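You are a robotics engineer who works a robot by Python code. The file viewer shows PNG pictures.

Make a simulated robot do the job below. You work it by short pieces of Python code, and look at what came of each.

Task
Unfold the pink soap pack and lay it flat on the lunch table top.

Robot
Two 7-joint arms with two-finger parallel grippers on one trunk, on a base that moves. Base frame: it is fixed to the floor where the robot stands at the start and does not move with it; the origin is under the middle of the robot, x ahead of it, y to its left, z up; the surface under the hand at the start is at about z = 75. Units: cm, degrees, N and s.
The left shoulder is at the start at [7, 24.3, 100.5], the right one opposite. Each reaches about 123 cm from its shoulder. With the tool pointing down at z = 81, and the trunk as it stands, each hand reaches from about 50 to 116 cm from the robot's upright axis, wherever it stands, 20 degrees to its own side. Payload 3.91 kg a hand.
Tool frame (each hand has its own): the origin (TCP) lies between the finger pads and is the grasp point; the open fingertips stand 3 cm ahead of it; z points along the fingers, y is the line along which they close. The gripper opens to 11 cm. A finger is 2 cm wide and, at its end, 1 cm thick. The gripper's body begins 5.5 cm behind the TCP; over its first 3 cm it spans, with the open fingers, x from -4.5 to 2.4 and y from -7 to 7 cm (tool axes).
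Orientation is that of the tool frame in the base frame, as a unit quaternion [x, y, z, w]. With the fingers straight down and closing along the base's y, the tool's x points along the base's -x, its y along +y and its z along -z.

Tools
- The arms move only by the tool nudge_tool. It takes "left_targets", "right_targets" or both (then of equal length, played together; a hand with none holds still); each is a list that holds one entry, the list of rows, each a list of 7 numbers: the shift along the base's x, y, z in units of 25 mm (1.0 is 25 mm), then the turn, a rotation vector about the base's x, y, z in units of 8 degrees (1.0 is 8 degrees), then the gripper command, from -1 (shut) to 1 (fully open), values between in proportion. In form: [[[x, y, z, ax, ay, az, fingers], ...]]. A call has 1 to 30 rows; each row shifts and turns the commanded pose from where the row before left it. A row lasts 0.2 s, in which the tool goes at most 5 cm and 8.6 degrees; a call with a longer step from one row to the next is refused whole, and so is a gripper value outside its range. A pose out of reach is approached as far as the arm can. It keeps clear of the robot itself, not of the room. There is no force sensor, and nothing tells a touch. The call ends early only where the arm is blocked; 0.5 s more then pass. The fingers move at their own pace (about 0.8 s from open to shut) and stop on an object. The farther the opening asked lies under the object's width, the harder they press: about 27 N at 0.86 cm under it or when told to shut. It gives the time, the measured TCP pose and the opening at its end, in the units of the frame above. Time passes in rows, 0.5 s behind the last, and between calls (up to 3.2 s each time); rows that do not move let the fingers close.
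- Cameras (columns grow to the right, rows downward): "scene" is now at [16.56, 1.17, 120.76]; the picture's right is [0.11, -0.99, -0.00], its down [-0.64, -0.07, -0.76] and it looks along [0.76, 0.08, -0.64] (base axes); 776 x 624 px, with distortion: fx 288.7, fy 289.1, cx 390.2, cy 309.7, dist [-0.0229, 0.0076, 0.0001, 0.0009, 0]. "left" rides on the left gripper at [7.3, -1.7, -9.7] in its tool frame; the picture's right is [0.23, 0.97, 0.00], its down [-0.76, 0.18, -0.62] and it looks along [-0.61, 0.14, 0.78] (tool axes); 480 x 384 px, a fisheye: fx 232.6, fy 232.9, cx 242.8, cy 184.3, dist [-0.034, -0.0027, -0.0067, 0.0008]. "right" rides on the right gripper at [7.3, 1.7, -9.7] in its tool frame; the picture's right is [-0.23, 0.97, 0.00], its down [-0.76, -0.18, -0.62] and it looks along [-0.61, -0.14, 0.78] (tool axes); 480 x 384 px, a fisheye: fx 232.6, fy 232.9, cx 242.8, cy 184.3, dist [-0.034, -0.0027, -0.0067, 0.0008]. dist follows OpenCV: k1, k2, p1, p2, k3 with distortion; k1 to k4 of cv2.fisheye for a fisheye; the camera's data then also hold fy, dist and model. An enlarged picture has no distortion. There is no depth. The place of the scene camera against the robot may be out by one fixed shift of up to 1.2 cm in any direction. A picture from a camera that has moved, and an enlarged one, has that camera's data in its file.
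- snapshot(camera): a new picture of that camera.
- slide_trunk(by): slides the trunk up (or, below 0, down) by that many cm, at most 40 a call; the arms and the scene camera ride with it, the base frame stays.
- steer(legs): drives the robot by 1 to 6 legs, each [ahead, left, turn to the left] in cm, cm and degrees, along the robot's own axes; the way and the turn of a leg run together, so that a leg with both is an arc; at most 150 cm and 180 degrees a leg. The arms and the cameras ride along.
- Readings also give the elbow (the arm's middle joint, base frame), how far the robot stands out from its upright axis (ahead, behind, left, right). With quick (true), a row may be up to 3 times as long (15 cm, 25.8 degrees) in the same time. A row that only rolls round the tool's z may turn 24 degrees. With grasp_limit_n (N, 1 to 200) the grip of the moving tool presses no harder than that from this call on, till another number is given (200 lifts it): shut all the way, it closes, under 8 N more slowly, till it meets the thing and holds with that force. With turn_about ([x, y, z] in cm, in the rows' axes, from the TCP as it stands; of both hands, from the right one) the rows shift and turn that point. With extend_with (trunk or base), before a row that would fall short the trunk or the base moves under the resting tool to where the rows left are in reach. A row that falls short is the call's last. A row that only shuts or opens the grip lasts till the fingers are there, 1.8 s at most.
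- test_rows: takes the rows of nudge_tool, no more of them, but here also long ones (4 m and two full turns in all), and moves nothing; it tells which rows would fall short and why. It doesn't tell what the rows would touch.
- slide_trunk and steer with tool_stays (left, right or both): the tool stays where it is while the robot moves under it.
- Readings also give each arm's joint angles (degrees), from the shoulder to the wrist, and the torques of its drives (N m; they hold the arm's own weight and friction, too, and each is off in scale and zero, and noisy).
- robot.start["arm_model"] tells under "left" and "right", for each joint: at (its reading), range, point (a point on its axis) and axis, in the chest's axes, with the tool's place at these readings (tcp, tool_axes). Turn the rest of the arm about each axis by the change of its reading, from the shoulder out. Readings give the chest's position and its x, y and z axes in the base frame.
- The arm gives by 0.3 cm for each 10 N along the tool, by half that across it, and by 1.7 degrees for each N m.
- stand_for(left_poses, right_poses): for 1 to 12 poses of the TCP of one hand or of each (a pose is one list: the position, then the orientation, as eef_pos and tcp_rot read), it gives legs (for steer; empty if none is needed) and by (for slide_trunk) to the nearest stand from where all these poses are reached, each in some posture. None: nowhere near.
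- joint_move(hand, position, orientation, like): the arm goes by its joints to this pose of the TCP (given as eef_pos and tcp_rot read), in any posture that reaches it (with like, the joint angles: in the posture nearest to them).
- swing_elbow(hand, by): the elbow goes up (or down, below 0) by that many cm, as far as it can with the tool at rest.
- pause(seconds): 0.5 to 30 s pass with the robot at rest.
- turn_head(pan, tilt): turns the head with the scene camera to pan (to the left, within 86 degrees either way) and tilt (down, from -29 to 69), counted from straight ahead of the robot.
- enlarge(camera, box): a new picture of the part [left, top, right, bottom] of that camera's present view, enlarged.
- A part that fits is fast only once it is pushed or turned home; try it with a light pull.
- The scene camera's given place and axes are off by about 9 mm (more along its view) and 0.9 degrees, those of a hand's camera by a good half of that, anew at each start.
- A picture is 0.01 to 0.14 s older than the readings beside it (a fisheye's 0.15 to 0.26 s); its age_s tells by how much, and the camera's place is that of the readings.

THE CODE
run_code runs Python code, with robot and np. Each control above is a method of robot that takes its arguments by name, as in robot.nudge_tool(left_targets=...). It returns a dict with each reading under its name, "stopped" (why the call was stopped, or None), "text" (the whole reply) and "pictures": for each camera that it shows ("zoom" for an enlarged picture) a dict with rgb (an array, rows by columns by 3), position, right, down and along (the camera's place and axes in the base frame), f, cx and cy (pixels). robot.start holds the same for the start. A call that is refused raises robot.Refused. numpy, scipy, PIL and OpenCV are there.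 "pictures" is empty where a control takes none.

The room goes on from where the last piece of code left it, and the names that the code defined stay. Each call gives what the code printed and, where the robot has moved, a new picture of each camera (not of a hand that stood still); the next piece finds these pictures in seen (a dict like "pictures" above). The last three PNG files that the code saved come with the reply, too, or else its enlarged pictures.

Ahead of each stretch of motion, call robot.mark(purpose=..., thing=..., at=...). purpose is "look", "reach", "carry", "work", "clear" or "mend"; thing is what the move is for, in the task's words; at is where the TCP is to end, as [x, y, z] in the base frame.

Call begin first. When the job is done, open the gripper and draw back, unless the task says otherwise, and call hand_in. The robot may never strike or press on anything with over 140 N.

Request:
begin()

```text
The code runs in /workdir/runs/start0.
clock: 0.0
left_eef_pos: [78.14, 41.78, 103.96]
left_tcp_rot: [0.0, 1.0, 0.001, -0.002]
left_gripper_width: 10.99
left_joint angles: [89.9, 56.2, -64.1, 94.8, 91.9, -115.4, 39.0]
left_joint torques: [41.16, 0.09, 22.75, 7.26, -0.13, 0.4, 0.45]
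left_elbow: [39.73, 67.38, 102.0]
right_eef_pos: [81.7, -40.07, 98.28]
right_tcp_rot: [0.0, 1.0, 0.0, -0.001]
right_gripper_width: 11.02
right_joint angles: [80.8, 51.8, -57.1, 92.4, 84.5, -115.4, 37.6]
right_joint torques: [39.97, 3.62, 21.49, -1.37, 0.6, -0.53, 0.06]
right_elbow: [42.7, -64.83, 96.84]
trunk travel left (down, up): [-45.0, 49.0]
robot x, y, heading: [0.14, 0.2, 0.1]
stands out: [88.5, 27.0, 76.8, 74.5]
chest position: [1.04, 0.01, 100.37]
chest axes: [[1.0, 0.0, -0.0098], [0.0, 1.0, -0.0002], [0.0098, 0.0002, 1.0]]
head pan, tilt: [6.3, 39.6]
at 0 s; pictures: scene, right, left
```

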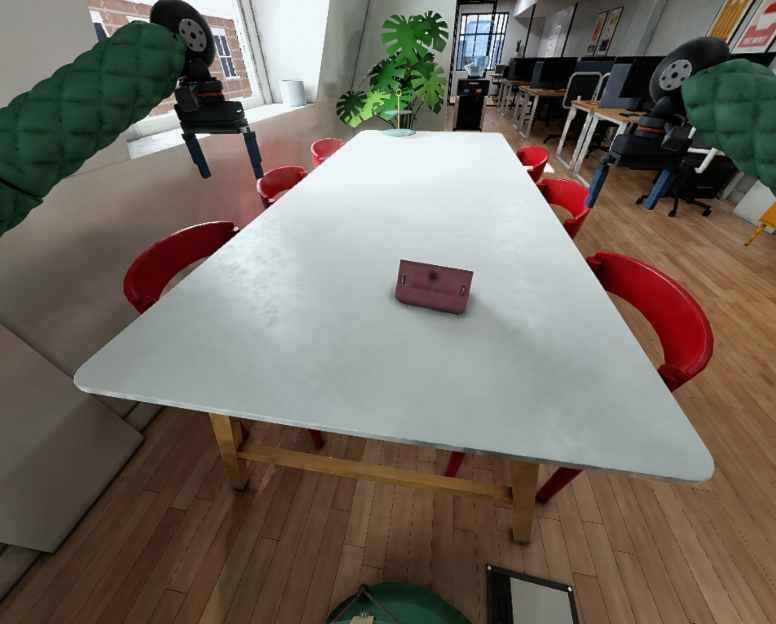

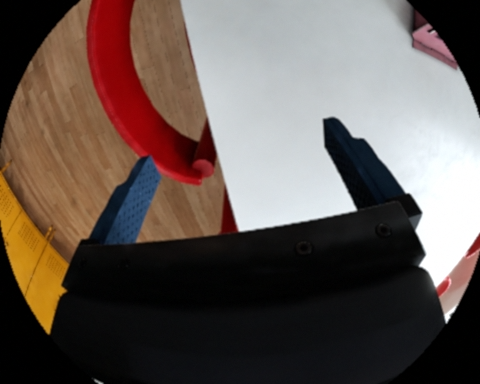

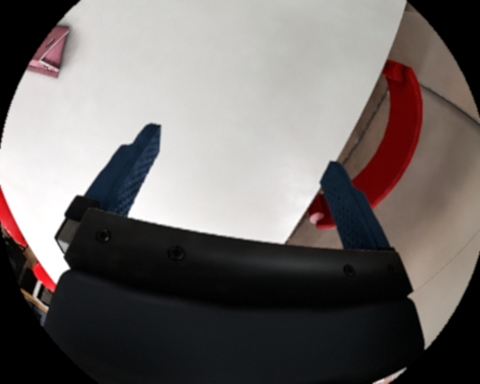

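```python
from PIL import Image
print(robot.start.keys())
for k,v in robot.start['pictures'].items():
    print(k,{a:b for a,b in v.items() if a!='rgb'})
z=robot.enlarge(camera='scene',box=[375,240,495,330]); zs=z['pictures']['zoom']
print({a:b for a,b in zs.items() if a!='rgb'})
z=robot.enlarge(camera='left',box=[10,10,100,90]); zl=z['pictures']['zoom']
z=robot.enlarge(camera='right',box=[390,0,480,85]); zr=z['pictures']['zoom']
```

```text
dict_keys(['stopped', 'text', 'clock', 'left_eef_pos', 'left_tcp_rot', 'left_gripper_width', 'left_joint angles', 'left_joint torques', 'left_elbow', 'right_eef_pos', 'right_tcp_rot', 'right_gripper_width', 'right_joint angles', 'right_joint torques', 'right_elbow', 'trunk travel left (down, up)', 'robot x, y, heading', 'stands out', 'chest position', 'chest axes', 'head pan, tilt', 'pictures', 'arm_model'])
scene {'position': array([ 16.56,   1.17, 120.76]), 'right': array([ 1.100e-01, -9.939e-01, -9.000e-04]), 'down': array([-0.641 , -0.0702, -0.7643]), 'along': array([ 0.7596,  0.0846, -0.6449]), 'f': 288.7, 'cx': 390.2, 'cy': 309.7, 'fy': 289.1, 'dist': array([-0.0229,  0.0076,  0.0001,  0.0009,  0.    ]), 'model': 'radial', 'age_s': 0.037}
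right {'position': array([ 74.55, -38.38, 108.02]), 'right': array([ 0.2273,  0.9738, -0.0025]), 'down': array([ 0.7632, -0.1765,  0.6216]), 'along': array([ 0.6049, -0.1432, -0.7833]), 'f': 232.6, 'cx': 242.8, 'cy': 184.3, 'fy': 232.9, 'dist': array([-0.034 , -0.0027, -0.0067,  0.0008]), 'model': 'fisheye', 'age_s': 0.202}
left {'position': array([ 71.01,  40.27, 113.67]), 'right': array([-0.2264,  0.974 , -0.0016]), 'down': array([0.7627, 0.1782, 0.6218]), 'along': array([ 0.6059,  0.1395, -0.7831]), 'f': 232.6, 'cx': 242.8, 'cy': 184.3, 'fy': 232.9, 'dist': array([-0.034 , -0.0027, -0.0067,  0.0008]), 'model': 'fisheye', 'age_s': 0.211}
{'position': array([ 16.56,   1.17, 120.76]), 'right': array([ 1.100e-01, -9.939e-01, -9.000e-04]), 'down': array([-0.641 , -0.0702, -0.7643]), 'along': array([ 0.7596,  0.0846, -0.6449]), 'f': 1861.3, 'cx': 98.0, 'cy': 473.6, 'age_s': 0.037}
at 0 s; pictures: 002_zoom.png, 003_zoom.png, 004_zoom.png
```

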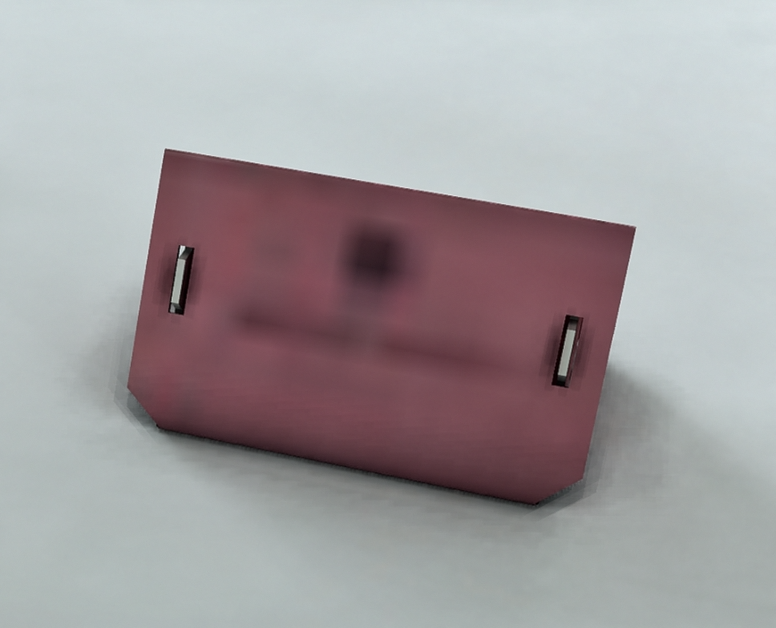

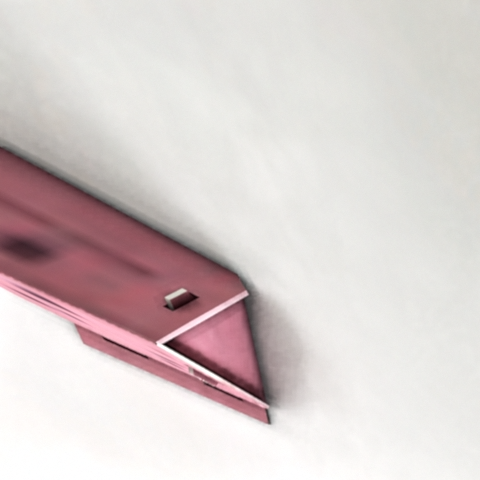

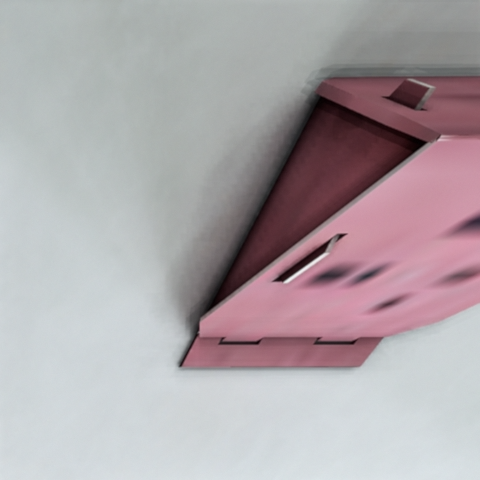

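```python
def pr(z): print({a:(np.round(b,4) if not isinstance(b,str) else b) for a,b in z.items() if a!='rgb'})
pr(zl);pr(zr)
zl2=robot.enlarge(camera='left',box=[20,20,80,84])['pictures']['zoom'];pr(zl2)
zr2=robot.enlarge(camera='right',box=[405,5,470,75])['pictures']['zoom'];pr(zr2)
for n,z in (('l',zl2),('r',zr2)):
    print(z['rgb'].shape)
    Image.fromarray(z['rgb']).resize((z['rgb'].shape[1]*2,z['rgb'].shape[0]*2),Image.LANCZOS).save(f'big_{n}.png')
```

```text
{'position': array([ 71.01,  40.27, 113.67]), 'right': array([-0.2264,  0.974 , -0.0016]), 'down': array([0.7627, 0.1782, 0.6218]), 'along': array([ 0.6059,  0.1395, -0.7831]), 'f': np.float64(294.5), 'cx': np.float64(631.3), 'cy': np.float64(631.3), 'age_s': np.float64(0.211)}
{'position': array([ 74.55, -38.38, 108.02]), 'right': array([ 0.2273,  0.9738, -0.0025]), 'down': array([ 0.7632, -0.1765,  0.6216]), 'along': array([ 0.6049, -0.1432, -0.7833]), 'f': np.float64(301.8), 'cx': np.float64(-167.3), 'cy': np.float64(647.0), 'age_s': np.float64(0.202)}
{'position': array([ 71.01,  40.27, 113.67]), 'right': array([-0.2264,  0.974 , -0.0016]), 'down': array([0.7627, 0.1782, 0.6218]), 'along': array([ 0.6059,  0.1395, -0.7831]), 'f': np.float64(309.0), 'cx': np.float64(662.4), 'cy': np.float64(662.4), 'age_s': np.float64(0.211)}
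{'position': array([ 74.55, -38.38, 108.02]), 'right': array([ 0.2273,  0.9738, -0.0025]), 'down': array([ 0.7632, -0.1765,  0.6216]), 'along': array([ 0.6049, -0.1432, -0.7833]), 'f': np.float64(322.5), 'cx': np.float64(-211.9), 'cy': np.float64(691.5), 'age_s': np.float64(0.202)}
(480, 480, 3)
(480, 480, 3)
at 0 s; pictures: big_l.png, big_r.png
```

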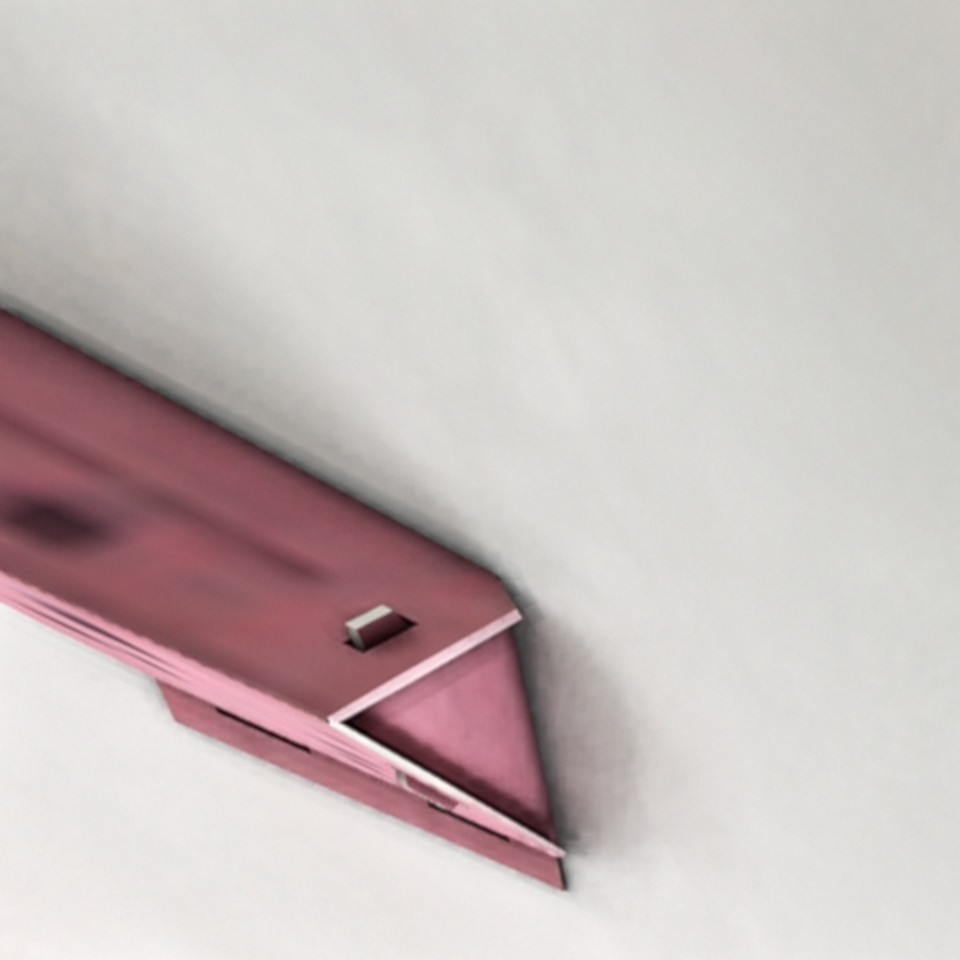

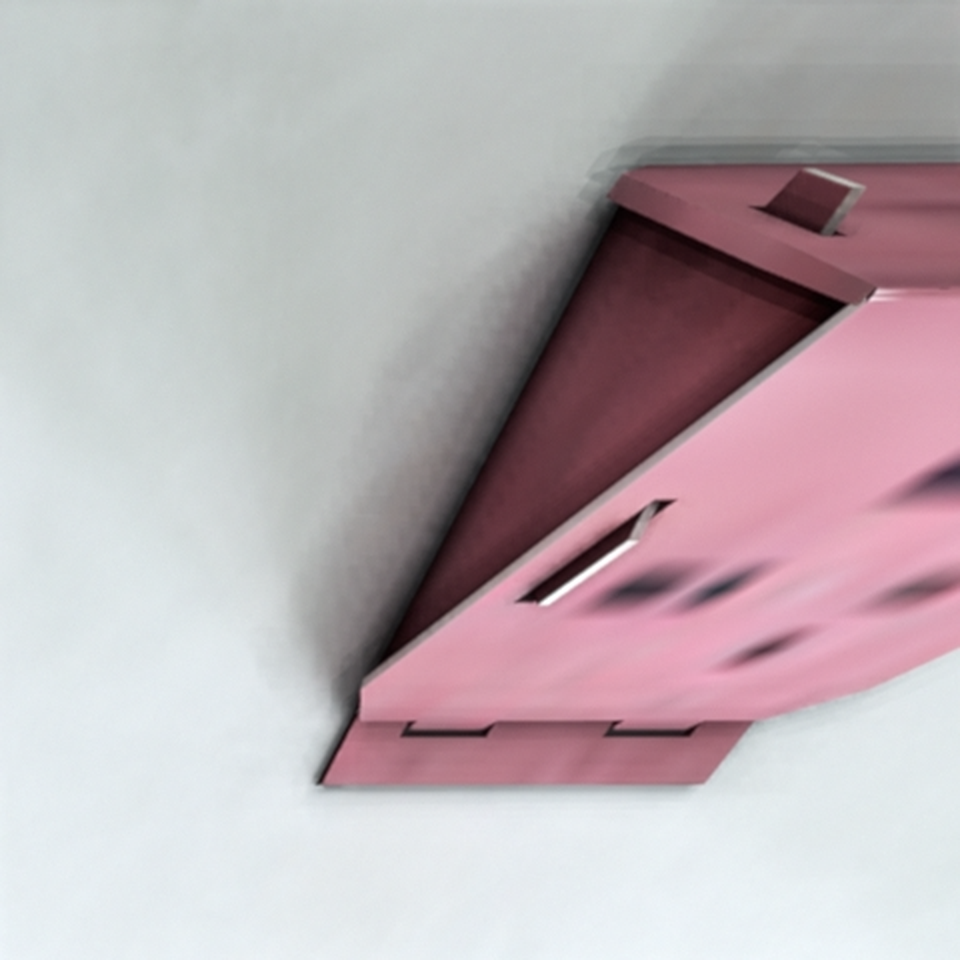

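```python
import cv2
from scipy.spatial.transform import Rotation as Rot
np.set_printoptions(precision=2,suppress=True)
def ray(c,u,v):
    if 'model' in c:
        K=np.array([[c['f'],0,c['cx']],[0,c['fy'],c['cy']],[0,0,1]])
        p=np.array([[[u,v]]],float)
        if c['model']=='fisheye': q=cv2.fisheye.undistortPoints(p,K,np.array(c['dist'],float))[0,0]
        else: q=cv2.undistortPoints(p,K,np.array(c['dist'],float))[0,0]
    else: q=((u-c['cx'])/c['f'],(v-c['cy'])/c['f'])
    d=q[0]*np.array(c['right'])+q[1]*np.array(c['down'])+np.array(c['along'])
    return np.array(c['position'],float),d/np.linalg.norm(d)
def proj(c,P):
    P=np.atleast_2d(P).astype(float)-c['position']
    X=np.stack([P@c['right'],P@c['down'],P@c['along']],1)
    if 'model' in c:
        K=np.array([[c['f'],0,c['cx']],[0,c['fy'],c['cy']],[0,0,1]])
        if c['model']=='fisheye': return cv2.fisheye.projectPoints(X[None],np.zeros(3),np.zeros(3),K,np.array(c['dist'],float))[0][0]
        return cv2.projectPoints(X,np.zeros(3),np.zeros(3),K,np.array(c['dist'],float))[0][:,0]
    return np.stack([c['cx']+c['f']*X[:,0]/X[:,2],c['cy']+c['f']*X[:,1]/X[:,2]],1)
def tri(*rs):
    A=np.zeros((3,3));b=np.zeros(3)
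    for o,d in rs:
        M=np.eye(3)-np.outer(d,d);A+=M;b+=M@o
    p=np.linalg.solve(A,b)
    return p,[round(float(np.linalg.norm(np.cross(p-o,d))),2) for o,d in rs]
def onz(r,z): return r[0]+r[1]*(z-r[0][2])/r[1][2]
S=lambda u,v:ray(zs,u,v); L=lambda u,v:ray(zl2,u/2,v/2); R=lambda u,v:ray(zr2,u/2,v/2)
print('ridgeL',tri(S(166,150),L(331,720)))
print('ridgeR',tri(S(635,227),R(875,290)))
print('chamTL',tri(S(128,387),L(519,611)))
print('chamBL',tri(S(160,429),L(499,577)))
print('chamTR',tri(S(583,479),R(625,172)))
print('baseFL',tri(L(566,888),R(706,783)))
print('baseFR',tri(L(176,721),R(320,784)))
print('backBL',tri(L(565,853),R(865,690)))
for z in (75,75.5):
  print(z)
  for n,r in dict(bl=S(160,429),br=S(537,504),FL=L(566,888),FL2=R(706,783),FR=L(176,721),FR2=R(320,784),backR=R(360,720),backL=R(755,720)).items(): print(n,onz(r,z))
print(robot.start['arm_model'])
```

```text
ridgeL (array([76.18,  5.85, 84.94]), [0.96, 0.96])
ridgeR (array([ 72.07, -11.59,  85.58]), [0.77, 0.77])
chamTL (array([71.95,  6.8 , 77.26]), [0.87, 0.87])
chamBL (array([71.08,  5.47, 76.04]), [0.85, 0.85])
chamTR (array([ 67.77, -10.64,  78.09]), [0.55, 0.55])
baseFL (array([81.72,  3.09, 75.25]), [0.14, 0.14])
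baseFR (array([ 78.58, -10.83,  75.22]), [0.23, 0.23])
backBL (array([79.85,  4.88, 76.43]), [0.11, 0.11])
75
bl [73.42  5.05 75.  ]
br [70.5  -9.34 75.  ]
FL [81.93  2.81 75.  ]
FL2 [81.64  3.36 75.  ]
FR [ 78.86 -11.15  75.  ]
FR2 [ 78.38 -10.68  75.  ]
backR [ 76.79 -10.08  75.  ]
backL [80.01  3.69 75.  ]
75.5
bl [72.8   5.01 75.5 ]
br [69.91 -9.22 75.5 ]
FL [81.79  3.3  75.5 ]
FL2 [81.53  2.73 75.5 ]
FR [ 78.76 -10.49  75.5 ]
FR2 [ 78.32 -11.1   75.5 ]
backR [ 76.75 -10.51  75.5 ]
backL [79.92  3.05 75.5 ]
{'left': {'at': [89.85, 56.21, -64.07, 94.84, 91.87, -115.35, 38.97], 'range': [[-66.0, 170.0], [-23.0, 147.0], [-147.0, 147.0], [2.0, 144.0], [-164.0, 164.0], [-115.0, 115.0], [-172.0, 172.0]], 'point': [[6.02, 15.57, 0.14], [6.02, 24.23, 0.14], [15.04, 37.71, 0.21], [38.86, 67.32, 2.01], [52.24, 61.15, 9.2], [75.82, 41.85, 24.16], [75.92, 41.86, 18.66]], 'axis': [[0.0, -1.0, -0.0002], [-0.0072, -0.0002, 1.0], [-0.5561, -0.8311, -0.0042], [0.3699, -0.2431, -0.8967], [-0.6946, 0.5686, -0.4407], [-0.6287, -0.7775, -0.0122], [-0.0185, -0.0008, 0.9998]], 'slides': [False, False, False, False, False, False, False], 'tcp': [76.17, 41.87, 5.16], 'tool_axes': [[-0.9998, 0.0, -0.0185], [-0.0001, 1.0, 0.0008], [0.0185, 0.0008, -0.9998]]}, 'right': {'at': [80.81, 51.85, -57.11, 92.44, 84.53, -115.38, 37.63], 'range': [[-66.0, 170.0], [-23.0, 147.0], [-147.0, 147.0], [2.0, 144.0], [-164.0, 164.0], [-115.0, 115.0], [-172.0, 172.0]], 'point': [[6.02, -15.61, 0.13], [6.02, -24.27, 0.13], [15.93, -37.03, -1.38], [41.77, -64.87, -3.27], [55.46, -58.89, 3.51], [79.48, -40.16, 18.49], [79.58, -40.16, 12.99]], 'axis': [[0.0, -1.0, -0.0002], [-0.1501, 0.0002, -0.9887], [0.6108, -0.7863, -0.0929], [-0.2961, -0.3356, 0.8942], [0.7076, 0.5517, 0.4414], [0.6104, -0.792, 0.0115], [0.0183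, -0.0004, -0.9998]], 'slides': [False, False, False, False, False, False, False], 'tcp': [79.83, -40.17, -0.5], 'tool_axes': [[-0.9998, 0.0001, -0.0183], [0.0002, 1.0, -0.0004], [0.0183, -0.0004, -0.9998]]}}
at 0 s; pictures: none, as the robot has not moved
```

```python
zl3=robot.enlarge(camera='left',box=[0,30,70,100])['pictures']['zoom'];pr(zl3)
zr3=robot.enlarge(camera='right',box=[415,15,480,85])['pictures']['zoom'];pr(zr3)
def big(z,n,s=2):
    Image.fromarray(z['rgb']).resize((int(z['rgb'].shape[1]*s),int(z['rgb'].shape[0]*s)),Image.LANCZOS).save(n+'.png')
big(zl3,'l3');big(zr3,'r3')
```

```text
{'position': array([ 71.01,  40.27, 113.67]), 'right': array([-0.23,  0.97, -0.  ]), 'down': array([0.76, 0.18, 0.62]), 'along': array([ 0.61,  0.14, -0.78]), 'f': np.float64(291.7), 'cx': np.float64(625.4), 'cy': np.float64(625.4), 'age_s': np.float64(0.211)}
{'position': array([ 74.55, -38.38, 108.02]), 'right': array([ 0.23,  0.97, -0.  ]), 'down': array([ 0.76, -0.18,  0.62]), 'along': array([ 0.6 , -0.14, -0.78]), 'f': np.float64(311.9), 'cx': np.float64(-189.1), 'cy': np.float64(668.7), 'age_s': np.float64(0.202)}
at 0 s; pictures: l3.png, r3.png
```

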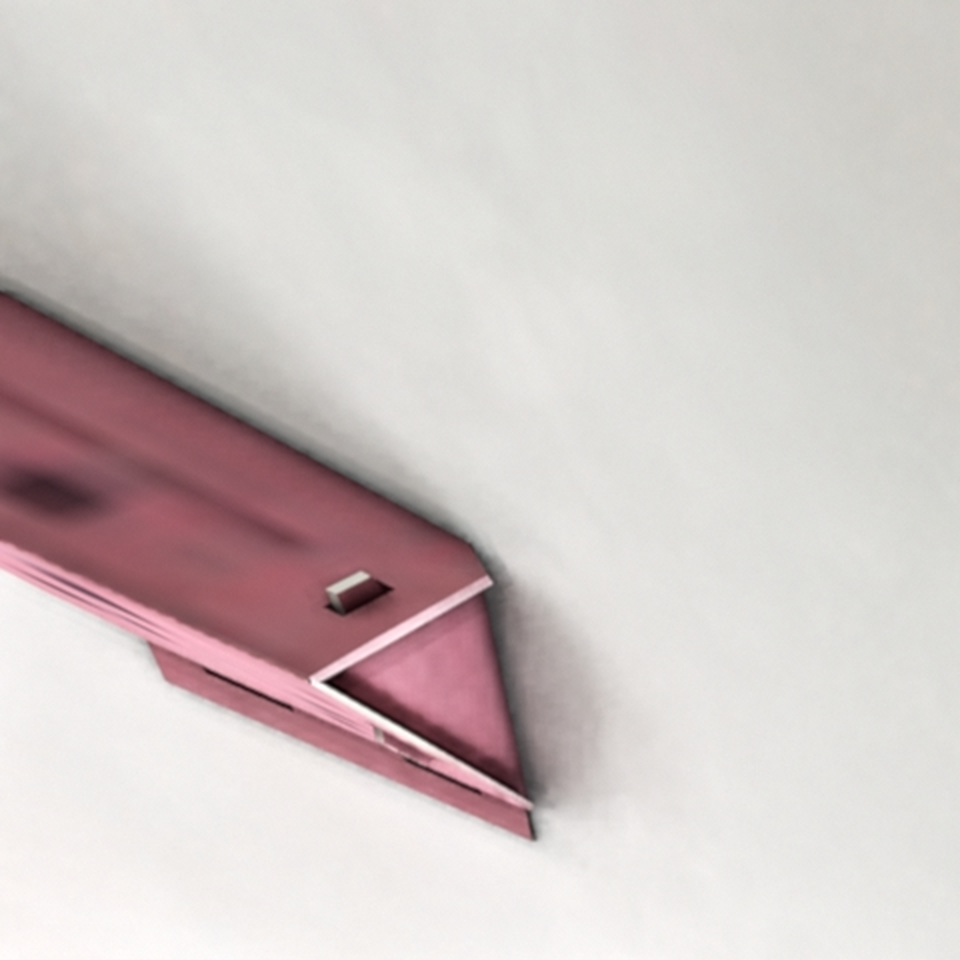

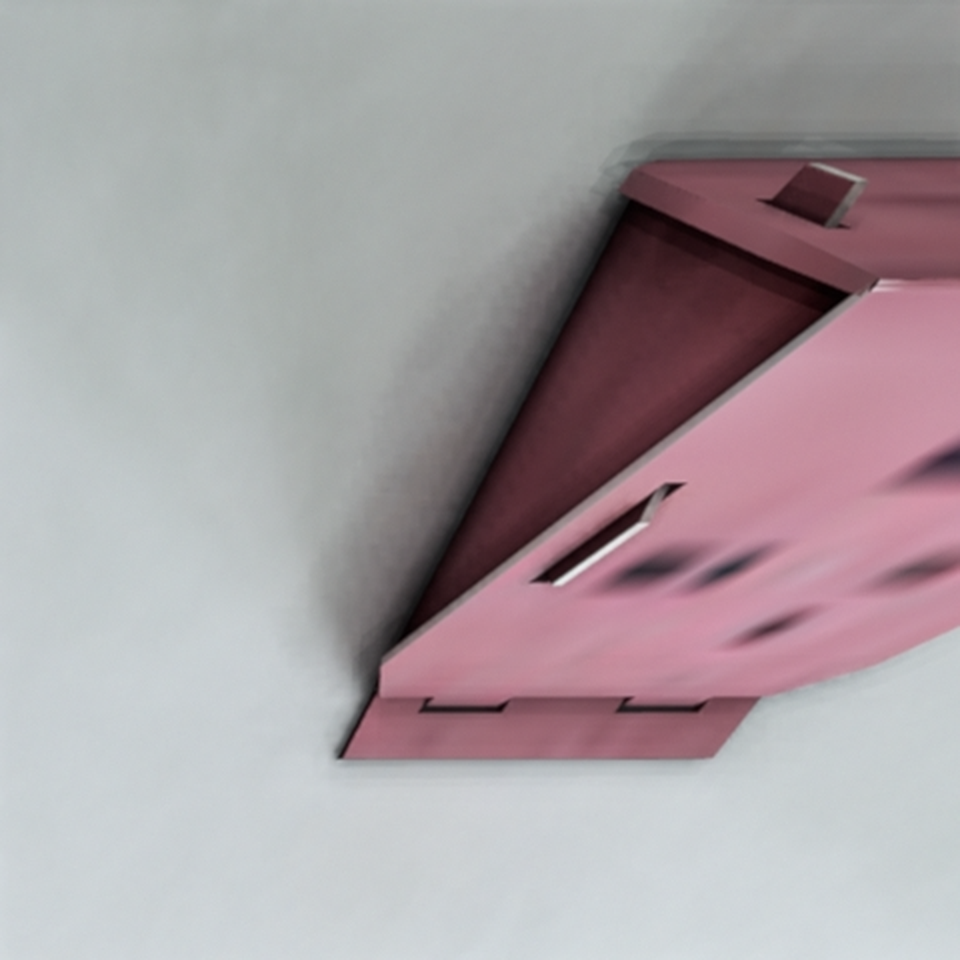

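```python
from scipy.optimize import least_squares
def adj(c,d):
    Rm=Rot.from_rotvec(np.radians(d[3:6])).as_matrix()
    c=dict(c); c['position']=np.array(c['position'])+d[:3]
    for k in ('right','down','along'): c[k]=Rm@np.array(c[k])
    return c
names='x0 y0 yaw z0 Lb wb wf ur h cs ub zb cb s1 s2 vs'.split()
p0=np.array([71.5,-2,-12.7,75.2,9,7.15,8.7,3.5,9.5,0.12,7,0.3,0.12,0.42,0.66,7.2])
def pts(p):
    x0,y0,yaw,z0,Lb,wb,wf,ur,h,cs,ub,zb,cb,s1,s2,vs=p
    P={}
    for s,n in((1,'L'),(-1,'R')):
        P['ridge'+n]=(ur,s*wf,h);P['cB'+n]=(0,s*wb,0);P['cT'+n]=(ur*cs,s*wf,h*cs)
        P['F'+n]=(Lb,s*wb,0);P['bT'+n]=(ub+(ur-ub)*cb,s*wf,zb+(h-zb)*cb);P['bB'+n]=(ub,s*wb,zb)
        P['s1'+n]=(ur*s1,s*vs,h*s1);P['s2'+n]=(ur*s2,s*vs,h*s2)
    Rm=Rot.from_euler('z',yaw,degrees=True).as_matrix()
    return {k:Rm@np.array(v)+[x0,y0,z0] for k,v in P.items()}
obs=[('S','ridgeL',166,150),('S','ridgeR',635,227),('S','cTL',128,387),('S','cBL',160,429),('S','cBR',537,504),('S','cTR',583,479),
('S','s1L',176,314),('S','s2L',187,246),('S','s1R',561,386),('S','s2R',575,317),
('L','ridgeL',329,720),('L','cTL',518,610),('L','cBL',499,577),('L','FL',565,888),('L','FR',176,721),('L','bTL',565,854),('L','s1L',405,619),('L','s2L',353,647),
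('R','ridgeR',877,290),('R','cTR',625,172),('R','FR',323,783),('R','FL',706,783),('R','bTR',364,688),('R','bBR',362,720),('R','bBL',765,720),('R','bTL',865,690)]
cams={'S':(zs,1),'L':(zl2,2),'R':(zr2,2)}
def res(x):
    P=pts(x[:16]); r=[]
    cs={k:adj(cams[k][0],x[16+6*i:22+6*i]) for i,k in enumerate('SLR')}
    for c,n,u,v in obs:
        r+=list((proj(cs[c],P[n])[0]*cams[c][1]-[u,v])/3)
    r+=list(x[16:19]/0.9)+list(x[19:22]/0.6)+list(x[22:25]/0.3)+list(x[25:28]/0.3)+list(x[28:31]/0.3)+list(x[31:34]/0.3)
    return np.array(r)
f=least_squares(res,np.r_[p0,np.zeros(18)],loss='soft_l1')
print(dict(zip(names,np.round(f.x[:16],2))));print(f.x[16:].reshape(3,6))
for o,r in zip(obs,f.fun.reshape(-1,2)): print(o,r*3)
P0=pts(f.x[:16]);print(P0)
```

```text
{'x0': np.float64(68.69), 'y0': np.float64(-1.35), 'yaw': np.float64(-13.3), 'z0': np.float64(75.3), 'Lb': np.float64(11.73), 'wb': np.float64(7.08), 'wf': np.float64(8.43), 'ur': np.float64(5.11), 'h': np.float64(8.64), 'cs': np.float64(0.12), 'ub': np.float64(10.11), 'zb': np.float64(0.24), 'cb': np.float64(0.12), 's1': np.float64(0.43), 's2': np.float64(0.67), 'vs': np.float64(6.99)}
[[-0.17  0.13 -1.66  0.86  0.41 -0.26]
 [-0.1  -0.02  0.14 -0.05  0.2  -0.03]
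 [ 0.12  0.01 -0.04 -0.04 -0.05 -0.04]]
('S', 'ridgeL', 166, 150) [-0.2   0.72]
('S', 'ridgeR', 635, 227) [1.3  1.54]
('S', 'cTL', 128, 387) [-0.42  0.8 ]
('S', 'cBL', 160, 429) [-3.24 -3.31]
('S', 'cBR', 537, 504) [0.64 0.28]
('S', 'cTR', 583, 479) [0.07 0.63]
('S', 's1L', 176, 314) [ 1.62 -1.  ]
('S', 's2L', 187, 246) [1.5  1.16]
('S', 's1R', 561, 386) [-1.19 -0.74]
('S', 's2R', 575, 317) [-0.87 -0.78]
('L', 'ridgeL', 329, 720) [-0.9  -0.42]
('L', 'cTL', 518, 610) [-1.29 -1.25]
('L', 'cBL', 499, 577) [-2.29 -3.11]
('L', 'FL', 565, 888) [0.52 2.05]
('L', 'FR', 176, 721) [ 0.68 -2.01]
('L', 'bTL', 565, 854) [-0.17  2.98]
('L', 's1L', 405, 619) [3.38 0.25]
('L', 's2L', 353, 647) [0.67 2.11]
('R', 'ridgeR', 877, 290) [0.84 0.23]
('R', 'cTR', 625, 172) [0.64 1.61]
('R', 'FR', 323, 783) [-0.42 -1.04]
('R', 'FL', 706, 783) [-0.98 -0.01]
('R', 'bTR', 364, 688) [-1.64  0.52]
('R', 'bBR', 362, 720) [-0.19 -1.37]
('R', 'bBL', 765, 720) [-0.65 -0.32]
('R', 'bTL', 865, 690) [ 1.55 -0.2 ]
{'ridgeL': array([75.6 ,  5.68, 83.94]), 'cBL': array([70.32,  5.54, 75.3 ]), 'cTL': array([71.21,  6.71, 76.32]), 'FL': array([81.73,  2.84, 75.3 ]), 'bTL': array([79.9 ,  4.66, 76.51]), 'bBL': array([80.16,  3.21, 75.54]), 's1L': array([72.42,  4.96, 78.99]), 's2L': array([73.64,  4.67, 81.1 ]), 'ridgeR': array([ 71.73, -10.73,  83.94]), 'cBR': array([67.06, -8.24, 75.3 ]), 'cTR': array([67.34, -9.69, 76.32]), 'FR': array([ 78.47, -10.94,  75.3 ]), 'bTR': array([ 76.02, -11.74,  76.51]), 'bBR': array([ 76.9 , -10.56,  75.54]), 's1R': array([69.21, -8.66, 78.99]), 's2R': array([70.42, -8.94, 81.1 ])}
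at 0 s; pictures: none, as the robot has not moved
```

```python
X=f.x
cS=adj(zs,X[16:22]);cL=adj(zl2,X[22:28]);cR=adj(zr2,X[28:34])
dS=X[16:22].copy()
O=np.array([X[0],X[1],X[3]]);yaw=X[2]
RP=Rot.from_euler('z',yaw,degrees=True).as_matrix()
W=lambda *p: O+RP@np.array(p,float).ravel()
Pk=lambda p: RP.T@(np.array(p)-O)
def onplane(r,p,n):
    o=Pk(r[0]);d=RP.T@r[1];n=np.array(n,float)
    return o+d*((np.array(p)-o)@n)/(d@n)
for uv in [(402,737),(487,737),(606,737),(692,737),(412,730),(490,729)]:
    print('slot',onplane(ray(cR,uv[0]/2,uv[1]/2),(0,0,0),(0,0,1)))
for uv in [(543,604),(636,543),(662,503),(527,597),(806,169),(864,187),(766,208),(832,233),(620,208),(392,655),(832,315)]:
    print('tab/tri R',uv,onplane(ray(cR,uv[0]/2,uv[1]/2),(0,-7.1,0),(0,1,0)))
for uv in [(350,630),(391,610),(360,650),(404,625),(512,632),(556,845)]:
    print('tab/tri L',uv,onplane(ray(cL,uv[0]/2,uv[1]/2),(0,7.1,0),(0,1,0)))
sc=adj(robot.start['pictures']['scene'],dS)
for uv in [(90,390),(240,414),(380,435),(530,458),(700,480),(714,462),(75,376),(580,255),(240,232)]:
    print('table',onz(ray(sc,*uv),75))
big(robot.enlarge(camera='scene',box=[140,0,290,190])['pictures']['zoom'],'lh',1)
big(robot.enlarge(camera='scene',box=[570,25,760,225])['pictures']['zoom'],'rh',1)
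```

```text
slot [10.54 -5.09  0.  ]
slot [10.54 -2.04  0.  ]
slot [10.53  2.22  0.  ]
slot [10.52  5.3   0.  ]
slot [10.36 -4.87  0.  ]
slot [10.33 -2.11  0.  ]
tab/tri R (543, 604) [ 8.33 -7.1   4.29]
tab/tri R (636, 543) [ 7.61 -7.1   5.78]
tab/tri R (662, 503) [ 6.97 -7.1   5.79]
tab/tri R (527, 597) [ 8.07 -7.1   3.68]
tab/tri R (806, 169) [ 1.94 -7.1   4.24]
tab/tri R (864, 187) [ 2.8  -7.1   5.76]
tab/tri R (766, 208) [ 2.24 -7.1   3.85]
tab/tri R (832, 233) [ 3.31 -7.1   5.71]
tab/tri R (620, 208) [ 0.54 -7.1  -0.19]
tab/tri R (392, 655) [ 8.58 -7.1   0.11]
tab/tri R (832, 315) [ 4.72 -7.1   6.84]
tab/tri L (350, 630) [2.86 7.1  5.82]
tab/tri L (391, 610) [2.  7.1 4.3]
tab/tri L (360, 650) [3.39 7.1  5.71]
tab/tri L (404, 625) [2.36 7.1  4.01]
tab/tri L (512, 632) [ 1.75  7.1  -0.09]
tab/tri L (556, 845) [9.69 7.1  0.01]
table [40.4  60.15 75.  ]
table [38.74 29.81 75.  ]
table [37.57  5.9  75.  ]
table [ 36.21 -16.46  75.  ]
table [ 35.39 -38.97  75.  ]
table [ 38.12 -42.6   75.  ]
table [42.97 66.   75.  ]
table [ 97.65 -46.42  75.  ]
table [105.33  65.08  75.  ]
at 0 s; pictures: lh.png, rh.png
```

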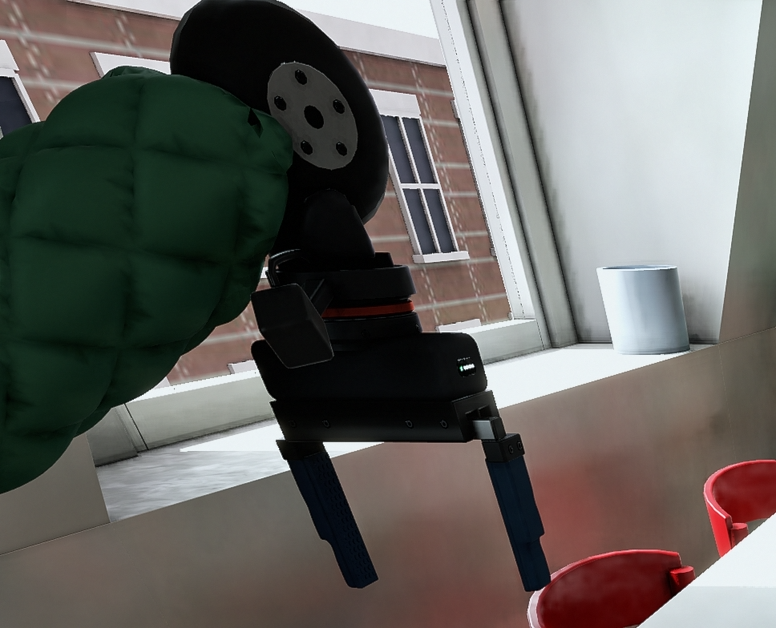

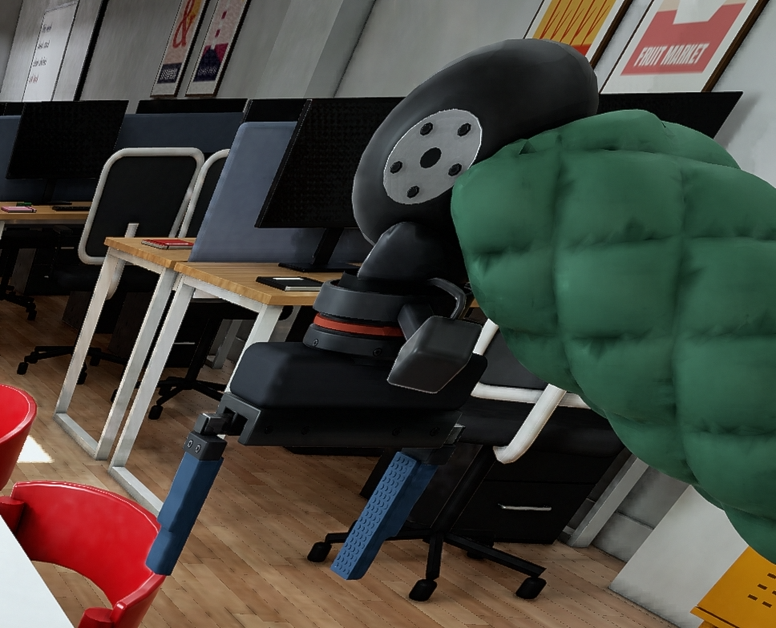

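```python
from scipy.spatial.transform import Slerp
U=np.array([1.,0,0]);V=np.array([0,1.,0]);Wz=np.array([0,0,1.])
sind=lambda a:np.sin(np.radians(a)); cosd=lambda a:np.cos(np.radians(a))
def frame(z,y):
    z=np.array(z,float);z/=np.linalg.norm(z);y=np.array(y,float);y-=z*(y@z);y/=np.linalg.norm(y)
    return Rot.from_matrix(RP@np.stack([np.cross(y,z),y,z],1))
def tip2tcp(tipW,R_): return np.array(tipW)-3*R_.apply([0,0,1])
def oriR(a): return frame(V*cosd(a)-Wz*sind(a),U)
def oriL(a): return frame(-V*cosd(a)-Wz*sind(a),-U)
ang=np.degrees(np.arctan2(8.64,5.11)); ef=np.array([cosd(ang),0,sind(ang)]); nf=np.array([-sind(ang),0,cosd(ang)])
def pinchL(out=0,a=30,s=6.2,v=7.9):
    R_=frame(-V*cosd(a)-ef*sind(a),nf)
    tip=W(ef*s+V*v-nf*0.15)
    return tip2tcp(tip,R_)-out*R_.apply([0,0,1]),R_
def poseR(u,v,w,a,out=0):
    R_=oriR(a);return tip2tcp(W(u,v,w),R_)-out*R_.apply([0,0,1]),R_
def poseL(u,v,w,a,out=0):
    R_=oriL(a);return tip2tcp(W(u,v,w),R_)-out*R_.apply([0,0,1]),R_
st=robot.start
cmd={h:[np.array(st[h+'_eef_pos'],float),Rot.from_quat(st[h+'_tcp_rot']),1.0] for h in('left','right')}
def g(w): return float(np.clip(w/5.5-1,-1,1))
def rows_from(start,path):
    p,R_=start[0],start[1];rows=[]
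    for q,Q,gr in path:
        rows.append([*((q-p)/2.5),*(np.degrees((Q*R_.inv()).as_rotvec())/8),float(gr)]);p,R_=q,Q
    return [[float(x) for x in r] for r in rows]
def seg(a,b,n,ease=True,via=None):
    sl=Slerp([0,1],Rot.concatenate([a[1],b[1]]));out=[]
    for i in range(1,n+1):
        t=i/n; t=(0.5*t+0.5*t*t*(3-2*t)) if ease else t
        p=a[0]+(b[0]-a[0])*t if via is None else (1-t)**2*a[0]+2*t*(1-t)*via+t*t*b[0]
        out.append((p,sl(t),a[2]+(b[2]-a[2])*t))
    return out
Lp=[(*pinchL(4),g(2.4)),(*pinchL(0),g(2.4)),(*pinchL(3),g(2.4)),(*poseL(10.9,6,3,35),-1),(*poseL(10.9,6,0.8,35),-1),(*poseL(5,5,9,50),-1),(*poseL(5,13,1,60),-1)]
Rp=[(*poseR(6,-7.9,1.8,30,4),-1),(*poseR(6,-7.9,1.8,30),-1),(*poseR(12,-7.5,7,30),-1),(*poseR(9.5,-7,13,30),-1),(*poseR(0,-7,14,40),-1),(*poseR(-13,-6,1,55),-1),(*poseR(5,-5,8,60),-1)]
print(Lp[0][0],Rp[0][0],[np.degrees((p[0][1]*cmd[h][1].inv()).magnitude()) for h,p in(('left',Lp),('right',Rp))])
print(robot.test_rows(left_targets=[rows_from(cmd['left'],Lp)],right_targets=[rows_from(cmd['right'],Rp)])['text'])
```

```text
[76.83 11.07 83.57] [ 71.31 -16.32  80.6 ] [np.float64(109.91648260906474), np.float64(114.95675281374928)]
every row is in reach
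at 0 s; pictures: scene
```

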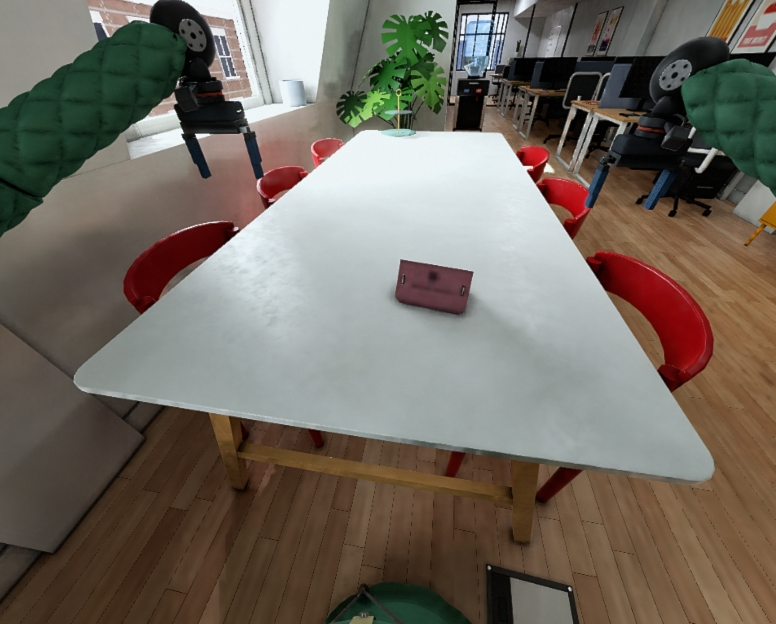

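```python
def go(left=None,right=None,**kw):
    n=max(len(left or []),len(right or []));a={}
    for h,p in(('left',left),('right',right)):
        if p:
            p=list(p)+[p[-1]]*(n-len(p))
            a[h+'_targets']=[rows_from(cmd[h],p)]
    r=robot.nudge_tool(**a,**kw)
    for h,p in(('left',left),('right',right)):
        if p: cmd[h]=list(p[-1])
    rep(r);return r
def rep(r):
    global last
    last=r
    print('stopped',r['stopped'],'t',r['clock'])
    for h in('left','right'):
        p=np.array(r[h+'_eef_pos']);Q=Rot.from_quat(r[h+'_tcp_rot'])
        print(h,'tcp',p,'err',p-cmd[h][0],'rot',np.degrees((Q*cmd[h][1].inv()).as_rotvec()),'tip(pack)',Pk(p+3*Q.apply([0,0,1])),'w',r[h+'_gripper_width'],'\n   elbow',r[h+'_elbow'],'q',r[h+'_joint angles'],'tq',r[h+'_joint torques'])
La=(*pinchL(4),g(2.4));Ra=(*poseR(6,-7.9,1.8,30,4),-1)
robot.mark(purpose='reach',thing='pink soap pack',at=[float(x) for x in Ra[0]])
r=go(seg(cmd['left'],La,19,via=La[0]+[1,10,7]),seg(cmd['right'],Ra,19,via=Ra[0]+[-1,-10,7]))
```

```text
stopped None t 5.0
left tcp [76.79 11.19 83.66] err [-0.04  0.12  0.09] rot [ 0.29 -0.09 -0.  ] tip(pack) [ 4.24 11.47  7.05] w 2.4 
   elbow [47.51, 59.73, 95.09] q [82.1, 45.0, -86.9, 91.8, 147.9, -73.5, 129.4] tq [46.68, 3.69, 25.4, 8.88, 0.98, 0.58, 0.87]
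right tcp [ 71.38 -16.36  80.78] err [ 0.07 -0.04  0.18] rot [-0.13  0.2   0.47] tip(pack) [  6.05 -11.4    3.97] w 0.0 
   elbow [33.79, -70.07, 89.17] q [64.5, 61.2, -70.0, 116.6, 111.0, -40.2, 140.7] tq [30.42, 10.99, 22.68, -0.11, 0.93, 0.22, 0.01]
at 5 s; pictures: scene, right, left
```

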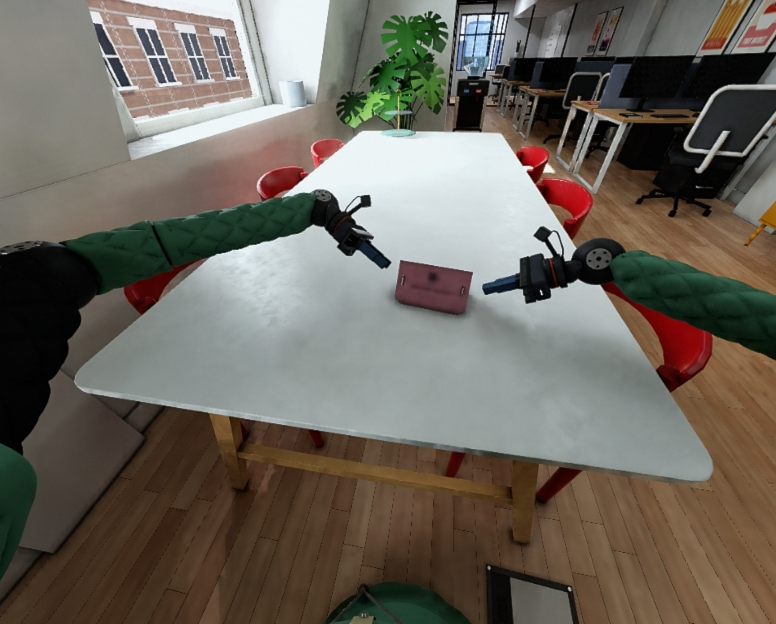

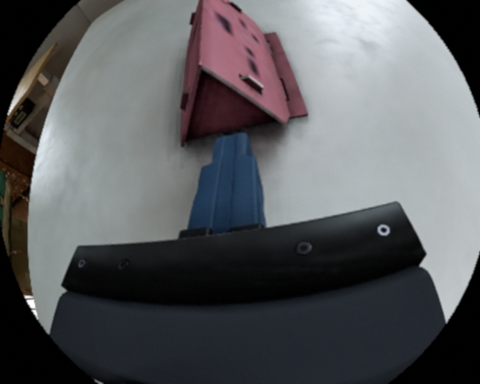

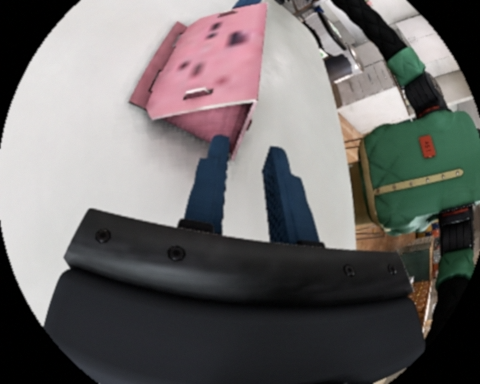

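```python
from PIL import ImageDraw
def overlay(z,P,name,s=2,extra=None):
    im=Image.fromarray(z['rgb']).resize((int(z['rgb'].shape[1]*s),int(z['rgb'].shape[0]*s)),Image.LANCZOS);d=ImageDraw.Draw(im)
    for k,p in P.items():
        u,v=(proj(z,p)[0]+0.5)*s-0.5
        d.ellipse([u-3,v-3,u+3,v+3],outline=(0,255,0));d.text((u+5,v-5),k,fill=(0,120,0))
    im.save(name+'.png')
def tips(h,r=None):
    r=r or last;p=np.array(r[h+'_eef_pos']);Q=Rot.from_quat(r[h+'_tcp_rot']);w=r[h+'_gripper_width']/2
    return {h[0]+str(i):p+Q.apply([1,y,3]) for i,y in enumerate((-w-1,-w,w,w+1))}
zl4=robot.enlarge(camera='left',box=[115,0,305,190])['pictures']['zoom']
zr4=robot.enlarge(camera='right',box=[150,0,330,180])['pictures']['zoom']
zs4=robot.enlarge(camera='scene',box=[355,225,525,340])['pictures']['zoom']
overlay(zl4,{**P0,**tips('left')},'a');overlay(zr4,{**P0,**tips('right')},'b');overlay(adj(zs4,dS),{**P0,**tips('left'),**tips('right')},'c',1.5)
```

```text
at 5 s; pictures: a.png, b.png, c.png
```

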